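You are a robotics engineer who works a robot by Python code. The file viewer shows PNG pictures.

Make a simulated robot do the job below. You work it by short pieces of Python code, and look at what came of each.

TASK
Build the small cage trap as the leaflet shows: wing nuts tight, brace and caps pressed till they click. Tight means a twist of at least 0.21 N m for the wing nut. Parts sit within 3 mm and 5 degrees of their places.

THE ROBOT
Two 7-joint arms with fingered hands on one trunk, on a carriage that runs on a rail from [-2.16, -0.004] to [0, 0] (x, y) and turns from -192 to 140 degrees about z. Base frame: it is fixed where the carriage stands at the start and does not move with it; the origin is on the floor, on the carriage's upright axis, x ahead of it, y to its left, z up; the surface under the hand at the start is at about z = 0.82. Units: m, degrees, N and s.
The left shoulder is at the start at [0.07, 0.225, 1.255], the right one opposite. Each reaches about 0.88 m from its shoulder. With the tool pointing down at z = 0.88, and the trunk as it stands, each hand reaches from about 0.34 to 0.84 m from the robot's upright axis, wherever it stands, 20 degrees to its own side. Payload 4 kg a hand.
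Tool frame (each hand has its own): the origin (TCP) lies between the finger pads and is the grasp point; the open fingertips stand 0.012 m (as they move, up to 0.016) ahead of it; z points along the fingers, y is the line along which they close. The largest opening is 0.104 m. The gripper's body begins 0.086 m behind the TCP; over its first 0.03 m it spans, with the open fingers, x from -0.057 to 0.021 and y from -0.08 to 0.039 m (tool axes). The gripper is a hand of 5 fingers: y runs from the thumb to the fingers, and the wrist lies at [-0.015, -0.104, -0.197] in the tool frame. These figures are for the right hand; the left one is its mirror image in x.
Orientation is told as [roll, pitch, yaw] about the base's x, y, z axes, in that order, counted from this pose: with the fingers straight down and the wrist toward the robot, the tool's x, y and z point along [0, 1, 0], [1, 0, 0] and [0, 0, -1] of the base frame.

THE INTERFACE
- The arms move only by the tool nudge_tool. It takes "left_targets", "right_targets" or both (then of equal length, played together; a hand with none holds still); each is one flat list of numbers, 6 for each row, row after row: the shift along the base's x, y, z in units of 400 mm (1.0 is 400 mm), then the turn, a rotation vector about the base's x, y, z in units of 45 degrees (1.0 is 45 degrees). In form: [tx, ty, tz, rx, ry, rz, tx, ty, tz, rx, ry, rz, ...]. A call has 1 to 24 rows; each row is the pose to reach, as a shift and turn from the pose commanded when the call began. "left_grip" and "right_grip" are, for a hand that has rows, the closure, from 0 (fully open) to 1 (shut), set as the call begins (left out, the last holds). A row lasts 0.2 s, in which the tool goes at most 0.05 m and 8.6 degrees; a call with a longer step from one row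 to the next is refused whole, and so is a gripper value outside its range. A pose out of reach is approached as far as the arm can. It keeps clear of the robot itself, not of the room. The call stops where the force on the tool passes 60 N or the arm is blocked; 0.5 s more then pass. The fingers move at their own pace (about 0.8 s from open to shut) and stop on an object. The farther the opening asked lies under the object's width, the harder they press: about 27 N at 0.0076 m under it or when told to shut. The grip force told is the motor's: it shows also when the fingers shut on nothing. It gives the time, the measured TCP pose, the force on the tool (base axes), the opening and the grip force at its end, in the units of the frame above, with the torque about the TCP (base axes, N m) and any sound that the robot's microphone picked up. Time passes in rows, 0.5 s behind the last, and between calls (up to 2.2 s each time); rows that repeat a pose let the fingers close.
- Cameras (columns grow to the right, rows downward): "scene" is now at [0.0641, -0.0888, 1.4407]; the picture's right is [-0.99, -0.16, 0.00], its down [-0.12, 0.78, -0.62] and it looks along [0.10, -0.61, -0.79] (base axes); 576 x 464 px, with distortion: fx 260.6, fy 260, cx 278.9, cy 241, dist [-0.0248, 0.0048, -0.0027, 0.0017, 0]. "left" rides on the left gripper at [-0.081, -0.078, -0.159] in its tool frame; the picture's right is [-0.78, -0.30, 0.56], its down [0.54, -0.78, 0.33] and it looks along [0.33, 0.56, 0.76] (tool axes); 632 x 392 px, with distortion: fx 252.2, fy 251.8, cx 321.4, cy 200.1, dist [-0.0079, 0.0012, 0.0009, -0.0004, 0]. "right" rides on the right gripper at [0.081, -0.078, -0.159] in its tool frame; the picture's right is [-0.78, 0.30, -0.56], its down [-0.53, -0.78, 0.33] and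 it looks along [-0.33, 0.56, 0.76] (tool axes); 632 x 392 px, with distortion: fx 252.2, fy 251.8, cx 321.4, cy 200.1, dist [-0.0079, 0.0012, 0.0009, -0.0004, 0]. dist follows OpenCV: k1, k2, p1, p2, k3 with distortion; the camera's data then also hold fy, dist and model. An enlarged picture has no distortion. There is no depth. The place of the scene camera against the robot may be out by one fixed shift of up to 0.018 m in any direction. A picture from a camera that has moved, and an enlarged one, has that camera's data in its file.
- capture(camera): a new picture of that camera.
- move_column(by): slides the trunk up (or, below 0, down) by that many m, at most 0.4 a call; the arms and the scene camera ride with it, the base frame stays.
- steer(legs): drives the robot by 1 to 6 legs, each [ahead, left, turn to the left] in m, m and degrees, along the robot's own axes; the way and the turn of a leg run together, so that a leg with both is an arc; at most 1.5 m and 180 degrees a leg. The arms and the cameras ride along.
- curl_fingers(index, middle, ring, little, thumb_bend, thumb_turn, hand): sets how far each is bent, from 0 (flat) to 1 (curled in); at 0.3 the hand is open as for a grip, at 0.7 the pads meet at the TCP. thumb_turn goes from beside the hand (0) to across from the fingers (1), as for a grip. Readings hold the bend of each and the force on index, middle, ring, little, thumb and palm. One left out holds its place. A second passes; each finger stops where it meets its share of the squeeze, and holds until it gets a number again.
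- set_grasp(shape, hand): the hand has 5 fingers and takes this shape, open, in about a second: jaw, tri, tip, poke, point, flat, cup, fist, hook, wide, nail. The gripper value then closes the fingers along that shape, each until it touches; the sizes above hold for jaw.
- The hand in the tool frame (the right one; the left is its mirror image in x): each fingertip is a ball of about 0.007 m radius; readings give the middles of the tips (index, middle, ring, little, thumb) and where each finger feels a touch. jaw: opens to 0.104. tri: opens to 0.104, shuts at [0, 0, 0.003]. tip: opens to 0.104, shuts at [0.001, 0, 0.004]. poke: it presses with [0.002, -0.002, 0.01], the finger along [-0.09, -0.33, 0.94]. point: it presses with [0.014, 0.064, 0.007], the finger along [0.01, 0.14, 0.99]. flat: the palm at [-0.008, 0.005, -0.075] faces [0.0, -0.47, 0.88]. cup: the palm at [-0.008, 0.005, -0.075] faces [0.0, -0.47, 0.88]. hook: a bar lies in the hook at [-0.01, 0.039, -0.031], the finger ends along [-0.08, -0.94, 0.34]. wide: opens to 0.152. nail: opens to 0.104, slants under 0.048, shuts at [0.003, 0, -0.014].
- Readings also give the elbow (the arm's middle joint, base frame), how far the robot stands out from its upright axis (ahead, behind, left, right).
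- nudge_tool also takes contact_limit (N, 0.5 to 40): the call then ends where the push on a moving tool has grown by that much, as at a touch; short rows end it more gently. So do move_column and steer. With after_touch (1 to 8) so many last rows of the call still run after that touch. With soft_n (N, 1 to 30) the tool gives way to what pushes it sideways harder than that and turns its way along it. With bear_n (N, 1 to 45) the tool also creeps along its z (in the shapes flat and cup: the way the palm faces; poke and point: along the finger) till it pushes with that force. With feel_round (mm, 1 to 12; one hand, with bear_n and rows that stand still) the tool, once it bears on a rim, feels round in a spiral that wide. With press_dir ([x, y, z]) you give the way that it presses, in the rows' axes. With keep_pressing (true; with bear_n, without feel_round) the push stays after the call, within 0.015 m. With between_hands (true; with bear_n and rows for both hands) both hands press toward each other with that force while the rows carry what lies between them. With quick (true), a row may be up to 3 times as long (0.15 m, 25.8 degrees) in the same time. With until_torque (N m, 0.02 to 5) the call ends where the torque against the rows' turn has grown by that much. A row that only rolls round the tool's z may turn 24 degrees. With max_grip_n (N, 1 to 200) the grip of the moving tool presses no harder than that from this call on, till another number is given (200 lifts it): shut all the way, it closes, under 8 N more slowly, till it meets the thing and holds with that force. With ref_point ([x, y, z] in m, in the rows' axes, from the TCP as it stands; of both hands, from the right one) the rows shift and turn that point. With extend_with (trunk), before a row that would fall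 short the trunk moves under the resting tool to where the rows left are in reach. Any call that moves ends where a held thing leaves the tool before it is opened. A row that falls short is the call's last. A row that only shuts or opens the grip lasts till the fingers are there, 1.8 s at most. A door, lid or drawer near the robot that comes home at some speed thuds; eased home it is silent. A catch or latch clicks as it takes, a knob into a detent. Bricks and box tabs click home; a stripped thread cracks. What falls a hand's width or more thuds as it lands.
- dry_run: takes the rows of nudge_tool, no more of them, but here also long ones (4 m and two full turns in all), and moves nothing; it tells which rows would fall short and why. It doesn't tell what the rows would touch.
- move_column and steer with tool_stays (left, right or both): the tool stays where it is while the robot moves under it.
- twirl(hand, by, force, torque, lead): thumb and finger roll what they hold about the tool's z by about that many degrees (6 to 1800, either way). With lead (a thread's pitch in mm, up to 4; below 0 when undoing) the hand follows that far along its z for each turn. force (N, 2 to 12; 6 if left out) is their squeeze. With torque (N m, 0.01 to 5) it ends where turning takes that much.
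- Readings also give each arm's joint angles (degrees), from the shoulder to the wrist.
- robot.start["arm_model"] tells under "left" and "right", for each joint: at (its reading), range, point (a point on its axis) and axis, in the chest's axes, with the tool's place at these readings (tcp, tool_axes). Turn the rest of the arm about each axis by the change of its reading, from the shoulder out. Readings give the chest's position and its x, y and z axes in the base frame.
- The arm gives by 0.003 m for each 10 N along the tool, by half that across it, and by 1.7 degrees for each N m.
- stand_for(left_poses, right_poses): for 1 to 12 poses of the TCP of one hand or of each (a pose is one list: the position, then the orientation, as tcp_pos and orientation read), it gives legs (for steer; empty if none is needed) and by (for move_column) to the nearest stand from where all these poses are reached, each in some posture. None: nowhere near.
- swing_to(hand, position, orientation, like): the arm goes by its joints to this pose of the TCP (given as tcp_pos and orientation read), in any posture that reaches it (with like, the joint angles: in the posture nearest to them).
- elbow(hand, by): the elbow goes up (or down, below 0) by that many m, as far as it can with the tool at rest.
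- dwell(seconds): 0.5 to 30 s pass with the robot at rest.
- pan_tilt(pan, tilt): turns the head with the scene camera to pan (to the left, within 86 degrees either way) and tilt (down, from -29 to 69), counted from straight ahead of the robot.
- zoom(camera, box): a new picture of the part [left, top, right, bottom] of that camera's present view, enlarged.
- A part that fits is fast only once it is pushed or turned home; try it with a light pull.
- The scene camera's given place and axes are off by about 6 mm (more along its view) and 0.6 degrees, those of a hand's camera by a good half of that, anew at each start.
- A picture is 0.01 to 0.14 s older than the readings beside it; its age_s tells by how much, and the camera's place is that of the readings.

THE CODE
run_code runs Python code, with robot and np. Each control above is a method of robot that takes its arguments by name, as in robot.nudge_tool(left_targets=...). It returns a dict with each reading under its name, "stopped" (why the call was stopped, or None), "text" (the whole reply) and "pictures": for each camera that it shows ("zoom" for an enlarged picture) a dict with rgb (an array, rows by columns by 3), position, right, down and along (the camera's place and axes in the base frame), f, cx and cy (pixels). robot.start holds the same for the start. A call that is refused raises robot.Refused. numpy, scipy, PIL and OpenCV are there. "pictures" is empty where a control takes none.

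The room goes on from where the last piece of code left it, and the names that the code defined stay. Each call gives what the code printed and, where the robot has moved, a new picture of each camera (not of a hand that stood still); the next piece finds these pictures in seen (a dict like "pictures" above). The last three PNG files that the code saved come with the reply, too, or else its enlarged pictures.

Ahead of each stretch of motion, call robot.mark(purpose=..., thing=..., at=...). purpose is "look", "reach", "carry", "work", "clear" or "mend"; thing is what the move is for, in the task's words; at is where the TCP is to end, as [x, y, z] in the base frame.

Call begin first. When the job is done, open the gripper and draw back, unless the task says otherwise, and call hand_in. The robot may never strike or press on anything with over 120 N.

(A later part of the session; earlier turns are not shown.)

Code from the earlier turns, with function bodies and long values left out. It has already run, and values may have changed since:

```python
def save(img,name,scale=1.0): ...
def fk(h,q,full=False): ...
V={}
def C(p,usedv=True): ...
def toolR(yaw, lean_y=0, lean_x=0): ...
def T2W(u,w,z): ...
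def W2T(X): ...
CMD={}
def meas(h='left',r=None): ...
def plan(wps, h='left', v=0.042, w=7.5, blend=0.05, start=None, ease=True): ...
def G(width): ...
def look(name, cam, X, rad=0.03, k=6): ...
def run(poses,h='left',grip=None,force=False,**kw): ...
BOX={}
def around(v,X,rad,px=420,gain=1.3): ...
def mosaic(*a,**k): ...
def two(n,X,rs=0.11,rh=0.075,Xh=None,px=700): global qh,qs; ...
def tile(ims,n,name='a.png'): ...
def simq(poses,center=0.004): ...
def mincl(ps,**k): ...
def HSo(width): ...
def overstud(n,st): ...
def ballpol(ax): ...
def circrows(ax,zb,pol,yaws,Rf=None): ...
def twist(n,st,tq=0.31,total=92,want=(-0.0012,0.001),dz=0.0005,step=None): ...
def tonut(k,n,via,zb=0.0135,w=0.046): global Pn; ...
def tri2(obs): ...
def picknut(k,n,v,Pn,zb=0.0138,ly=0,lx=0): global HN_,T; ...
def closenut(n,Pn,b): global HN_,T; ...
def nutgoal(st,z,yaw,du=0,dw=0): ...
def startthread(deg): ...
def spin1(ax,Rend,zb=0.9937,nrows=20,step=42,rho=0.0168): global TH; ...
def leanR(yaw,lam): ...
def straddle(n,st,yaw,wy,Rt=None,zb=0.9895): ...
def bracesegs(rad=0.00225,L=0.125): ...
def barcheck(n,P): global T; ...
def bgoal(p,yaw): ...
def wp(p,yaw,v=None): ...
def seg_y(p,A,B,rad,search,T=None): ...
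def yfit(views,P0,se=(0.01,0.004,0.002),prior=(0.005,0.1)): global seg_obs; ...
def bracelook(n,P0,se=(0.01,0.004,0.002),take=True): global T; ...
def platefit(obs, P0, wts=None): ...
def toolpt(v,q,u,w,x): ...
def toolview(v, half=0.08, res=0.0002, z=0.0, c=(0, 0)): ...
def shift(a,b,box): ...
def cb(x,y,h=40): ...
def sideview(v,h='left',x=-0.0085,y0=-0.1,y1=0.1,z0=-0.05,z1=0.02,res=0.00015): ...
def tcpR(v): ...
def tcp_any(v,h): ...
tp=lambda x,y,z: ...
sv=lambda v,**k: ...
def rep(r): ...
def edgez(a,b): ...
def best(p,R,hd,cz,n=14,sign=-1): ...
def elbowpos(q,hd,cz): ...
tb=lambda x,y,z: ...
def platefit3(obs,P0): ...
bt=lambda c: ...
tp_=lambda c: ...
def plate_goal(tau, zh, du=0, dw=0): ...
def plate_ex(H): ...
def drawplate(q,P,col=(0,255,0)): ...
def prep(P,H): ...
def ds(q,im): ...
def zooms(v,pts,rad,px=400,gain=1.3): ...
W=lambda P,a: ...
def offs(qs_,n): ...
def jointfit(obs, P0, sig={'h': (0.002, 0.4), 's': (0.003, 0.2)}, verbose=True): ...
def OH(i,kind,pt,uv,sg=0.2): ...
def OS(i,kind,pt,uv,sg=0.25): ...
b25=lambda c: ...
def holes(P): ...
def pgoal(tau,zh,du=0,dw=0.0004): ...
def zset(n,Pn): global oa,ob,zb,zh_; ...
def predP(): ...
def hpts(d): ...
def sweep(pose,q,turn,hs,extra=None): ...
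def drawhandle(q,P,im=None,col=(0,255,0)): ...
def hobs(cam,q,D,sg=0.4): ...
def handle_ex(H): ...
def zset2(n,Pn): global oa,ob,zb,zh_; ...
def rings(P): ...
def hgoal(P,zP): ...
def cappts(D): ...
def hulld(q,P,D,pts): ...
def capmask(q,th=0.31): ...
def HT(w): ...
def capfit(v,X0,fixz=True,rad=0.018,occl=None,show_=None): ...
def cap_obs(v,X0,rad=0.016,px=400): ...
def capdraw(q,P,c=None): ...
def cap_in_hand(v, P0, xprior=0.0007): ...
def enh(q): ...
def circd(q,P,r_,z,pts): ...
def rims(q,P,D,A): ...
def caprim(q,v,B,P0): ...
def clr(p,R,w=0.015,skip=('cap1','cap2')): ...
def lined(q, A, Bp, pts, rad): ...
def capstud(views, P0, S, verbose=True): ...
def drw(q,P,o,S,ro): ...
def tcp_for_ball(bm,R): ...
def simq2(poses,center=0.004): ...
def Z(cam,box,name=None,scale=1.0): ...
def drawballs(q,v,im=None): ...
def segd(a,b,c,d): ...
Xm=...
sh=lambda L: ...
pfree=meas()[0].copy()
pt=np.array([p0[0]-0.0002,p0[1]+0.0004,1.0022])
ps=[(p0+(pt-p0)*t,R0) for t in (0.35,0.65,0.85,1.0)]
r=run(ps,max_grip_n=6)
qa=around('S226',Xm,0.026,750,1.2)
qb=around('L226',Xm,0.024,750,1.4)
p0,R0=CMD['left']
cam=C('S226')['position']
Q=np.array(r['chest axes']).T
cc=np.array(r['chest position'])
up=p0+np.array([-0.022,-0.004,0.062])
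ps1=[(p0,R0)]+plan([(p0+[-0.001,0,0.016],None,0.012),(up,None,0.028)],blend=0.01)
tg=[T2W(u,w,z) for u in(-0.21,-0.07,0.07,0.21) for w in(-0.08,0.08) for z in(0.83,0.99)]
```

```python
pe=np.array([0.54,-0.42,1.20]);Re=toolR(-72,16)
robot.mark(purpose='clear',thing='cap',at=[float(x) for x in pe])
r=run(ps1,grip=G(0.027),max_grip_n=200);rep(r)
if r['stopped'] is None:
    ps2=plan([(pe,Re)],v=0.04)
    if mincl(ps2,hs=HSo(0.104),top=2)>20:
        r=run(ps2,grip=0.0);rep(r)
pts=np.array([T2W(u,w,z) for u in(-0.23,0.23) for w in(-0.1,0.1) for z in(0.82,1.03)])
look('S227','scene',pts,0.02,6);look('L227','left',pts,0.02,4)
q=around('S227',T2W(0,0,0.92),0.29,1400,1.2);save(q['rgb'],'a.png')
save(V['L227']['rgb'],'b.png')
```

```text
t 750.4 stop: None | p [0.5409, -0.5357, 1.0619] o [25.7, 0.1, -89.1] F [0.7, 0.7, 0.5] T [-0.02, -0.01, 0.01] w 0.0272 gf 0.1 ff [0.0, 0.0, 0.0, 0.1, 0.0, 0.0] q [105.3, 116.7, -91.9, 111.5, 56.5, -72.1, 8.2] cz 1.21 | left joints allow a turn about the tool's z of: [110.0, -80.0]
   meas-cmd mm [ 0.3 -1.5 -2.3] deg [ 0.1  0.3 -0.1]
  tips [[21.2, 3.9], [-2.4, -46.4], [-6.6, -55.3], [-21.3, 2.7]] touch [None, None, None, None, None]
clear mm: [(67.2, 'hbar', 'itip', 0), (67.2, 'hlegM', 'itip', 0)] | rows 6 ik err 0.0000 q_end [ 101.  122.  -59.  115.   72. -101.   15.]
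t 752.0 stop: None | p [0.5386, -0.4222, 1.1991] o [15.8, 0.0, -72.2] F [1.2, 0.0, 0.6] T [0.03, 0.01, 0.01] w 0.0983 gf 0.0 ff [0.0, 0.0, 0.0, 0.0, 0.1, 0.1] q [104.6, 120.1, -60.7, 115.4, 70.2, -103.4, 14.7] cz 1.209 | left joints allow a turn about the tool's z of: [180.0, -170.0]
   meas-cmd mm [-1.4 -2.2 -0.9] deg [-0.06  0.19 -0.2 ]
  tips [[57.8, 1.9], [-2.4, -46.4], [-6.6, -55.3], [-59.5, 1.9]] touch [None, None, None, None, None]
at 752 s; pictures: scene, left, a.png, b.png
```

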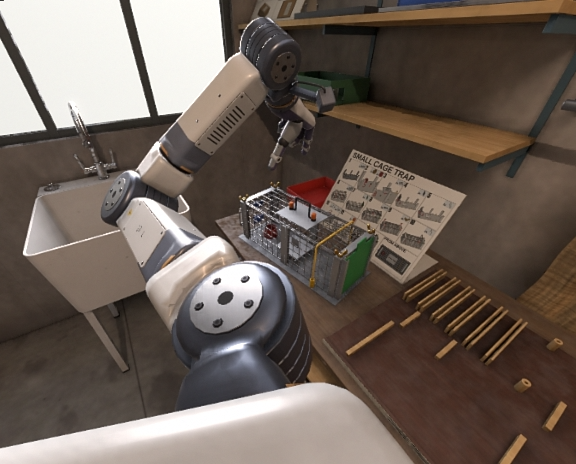

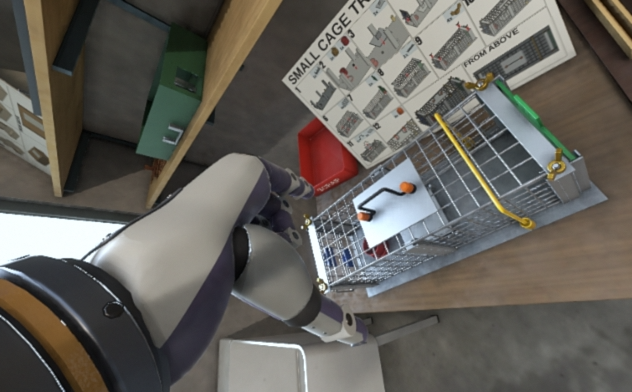

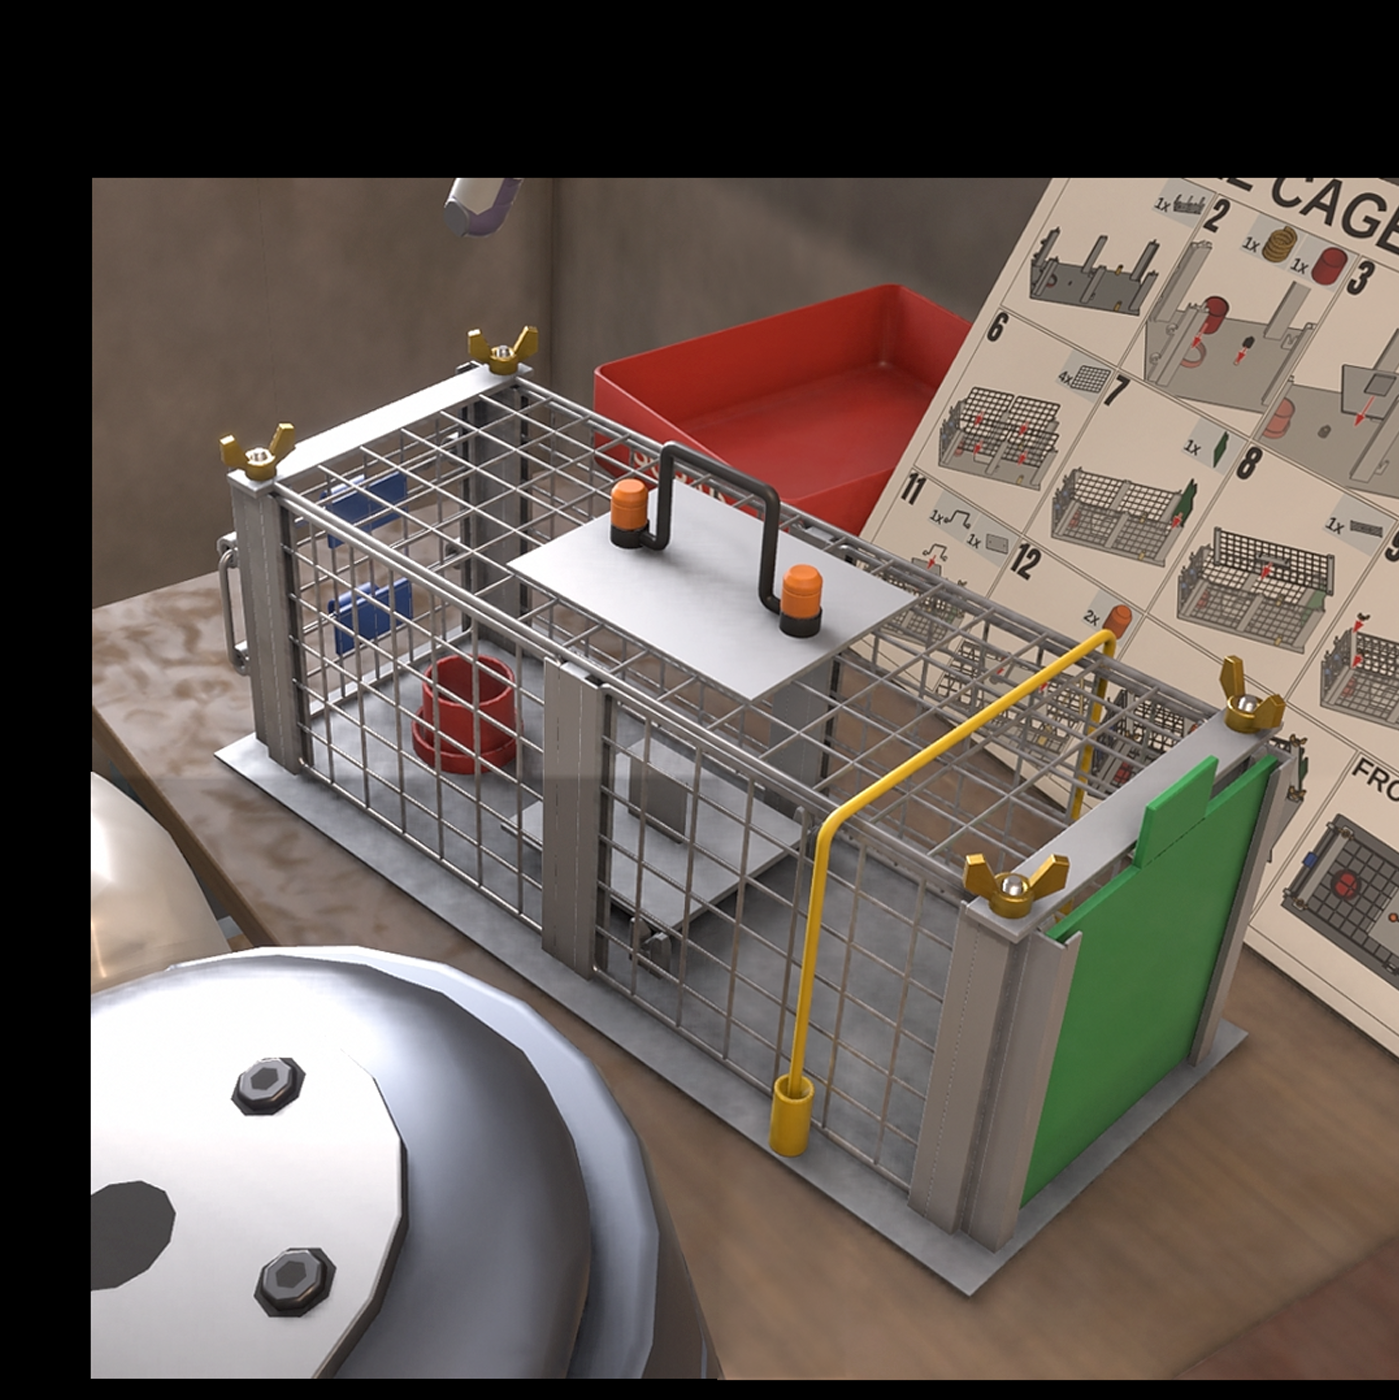

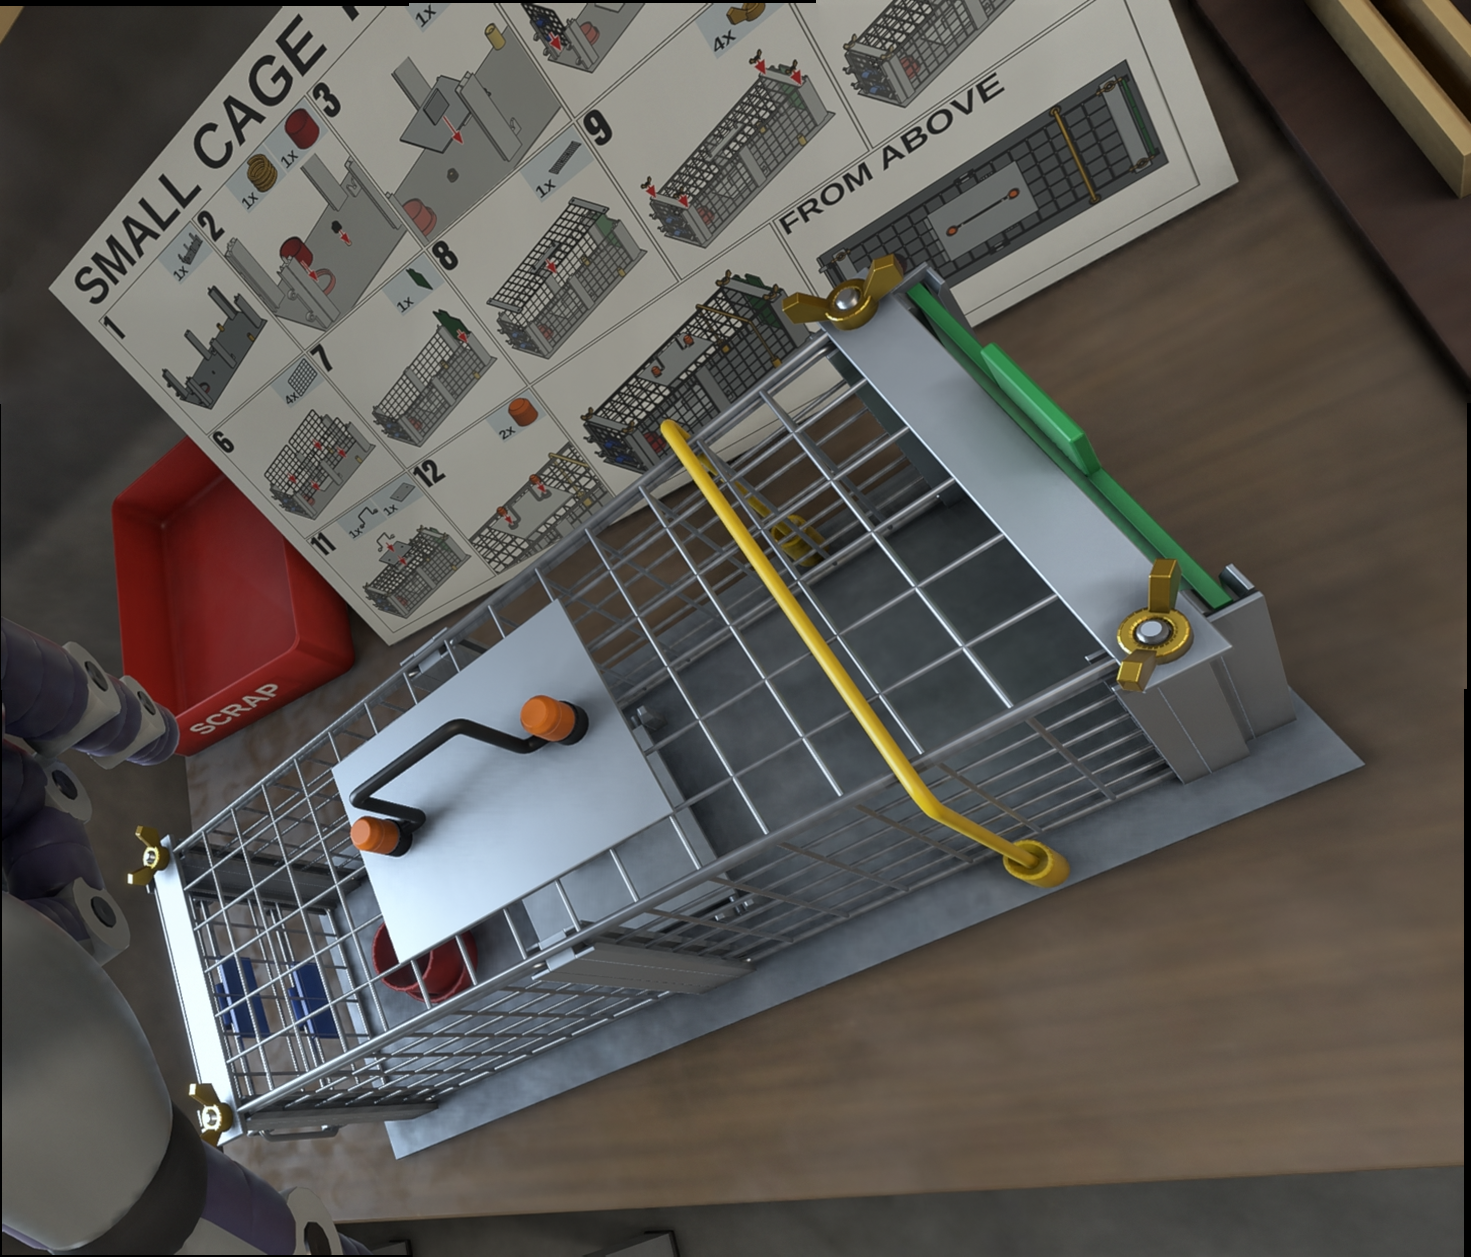

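```python
ims=[]
for X in (T2W(0.045,0,0.992),T2W(-0.045,0,0.992)):
    q=around('S227',X,0.022,370,1.2);im=q['rgb'].copy();ims.append(im)
    Xs,_=capfit('S227',X*[1,1,0]+[0,0,0.988],rad=0.016);print('cap by scene',np.round(W2T(Xs),4))
for X in (T2W(0.045,0,0.992),T2W(-0.045,0,0.992)):
    ims.append(around('L227',X,0.022,370,1.3)['rgb'])
    Xs,_=capfit('L227',X*[1,1,0]+[0,0,0.988],rad=0.016);print('cap by hand',np.round(W2T(Xs),4))
for k in('nutRN','nutRF','nutFN','nutFF'): ims.append(around('S227',BOX[k][0]-[0,0,0.005],0.026,370,1.2)['rgb'])
ims.append(around('S227',T2W(-0.130,0.085,0.845),0.035,370,1.2)['rgb'])
ims.append(around('L227',T2W(-0.130,-0.085,0.845),0.035,370,1.8)['rgb'])
ims.append(around('S227',BOX['pin'][0],0.05,370,1.3)['rgb'])
ims.append(around('S227',T2W(0.06,0,0.85),0.09,370,1.3)['rgb'])
tile(ims,4,'a.png')
mosaic('S228','scene',[290,140,576,464],3);save(V['S228']['rgb'],'b.png')
```

```text
cap by scene [ 0.0432 -0.0003  0.988 ]
cap by scene [-0.0465  0.0001  0.988 ]
cap by hand [ 0.0456 -0.0015  0.988 ]
cap by hand [-0.0445 -0.002   0.988 ]
at 752 s; pictures: a.png, b.png
```

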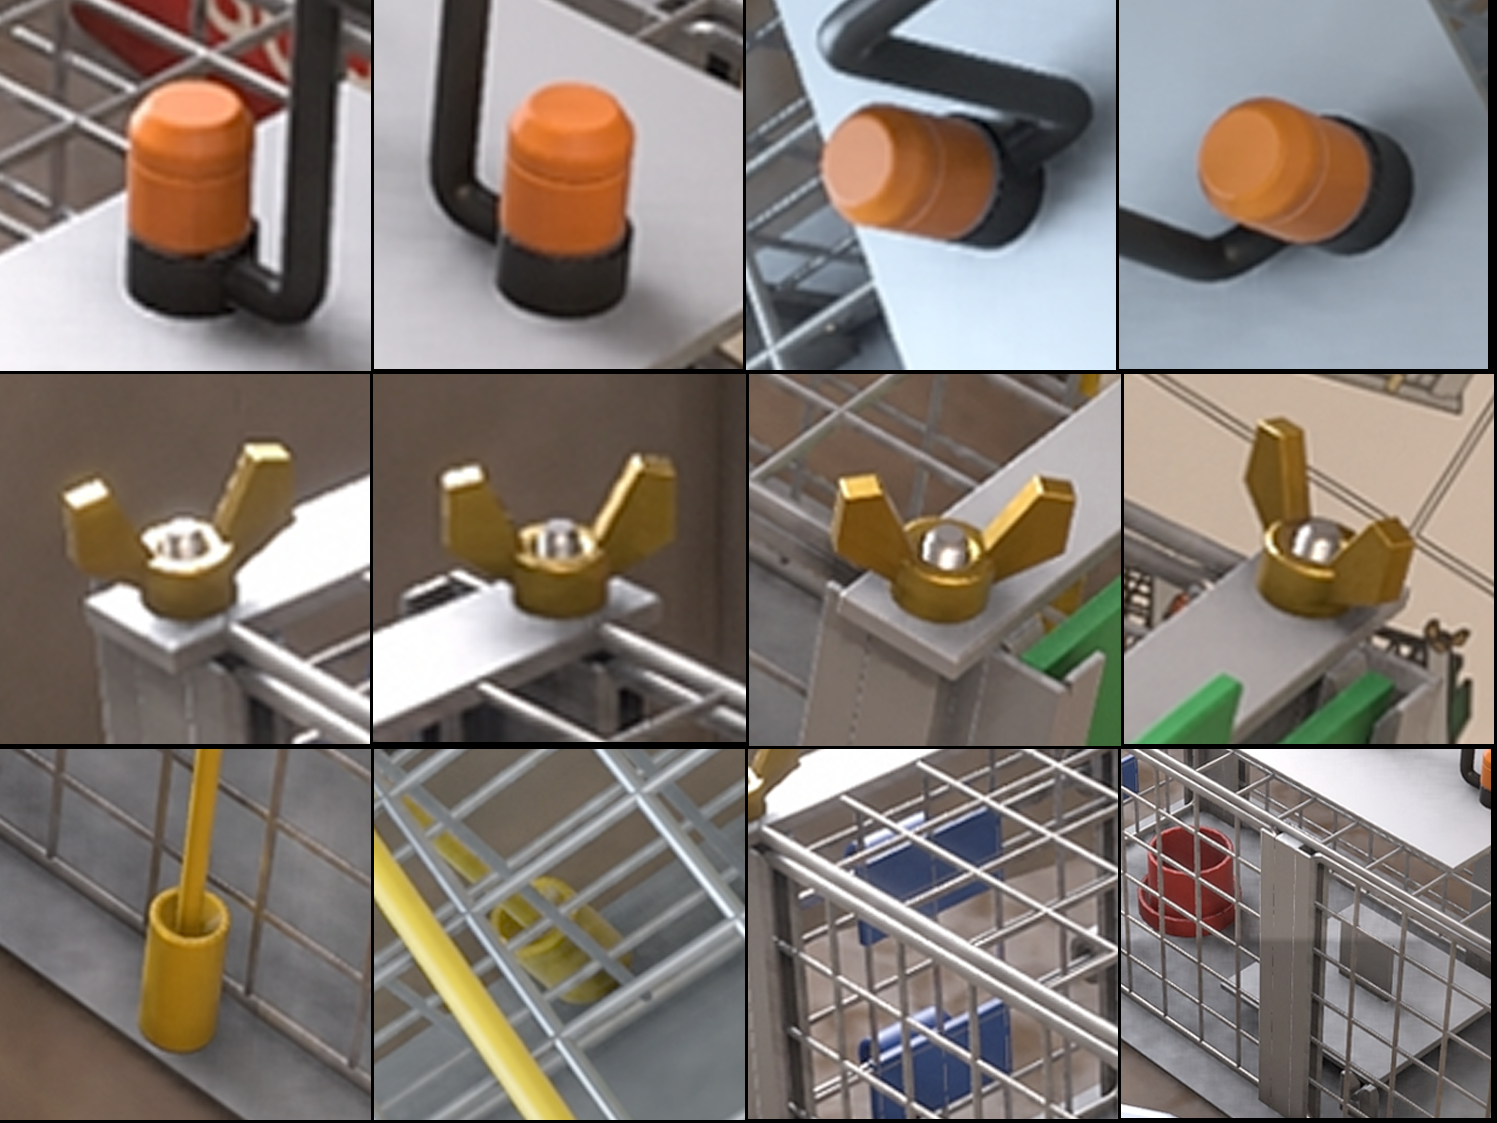

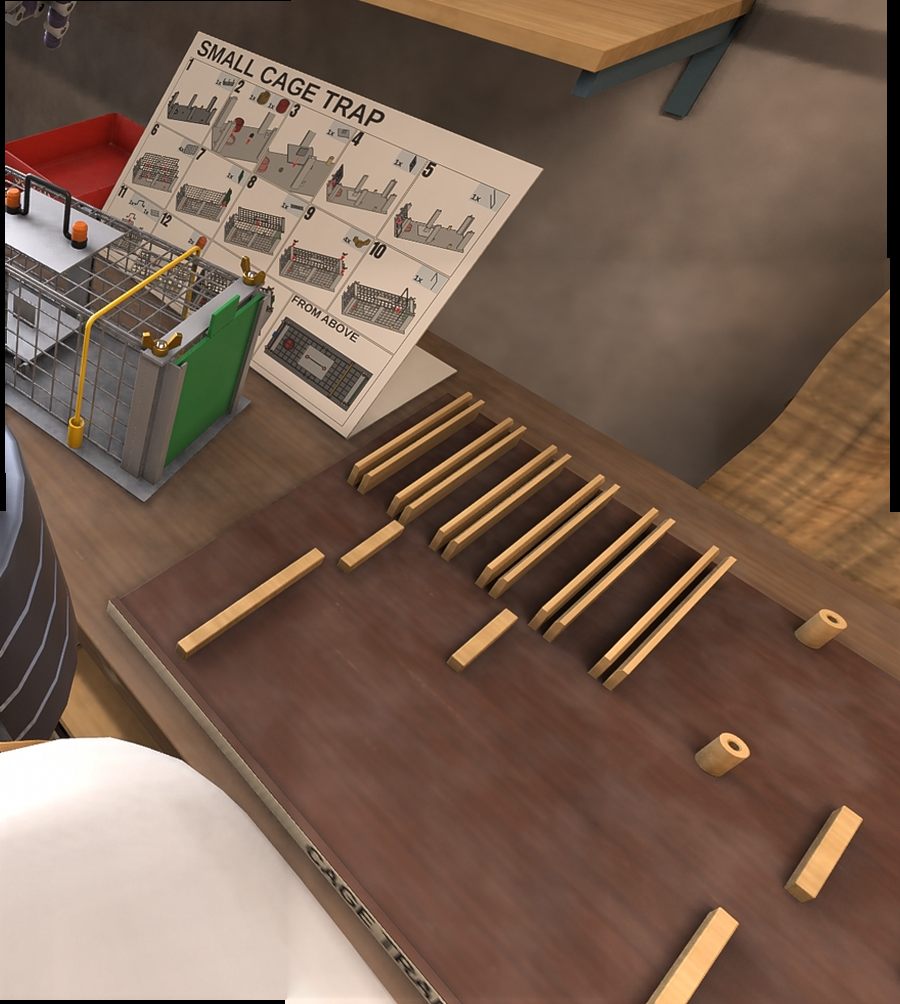

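Request:
hand_in()

```text
Handed in.
```

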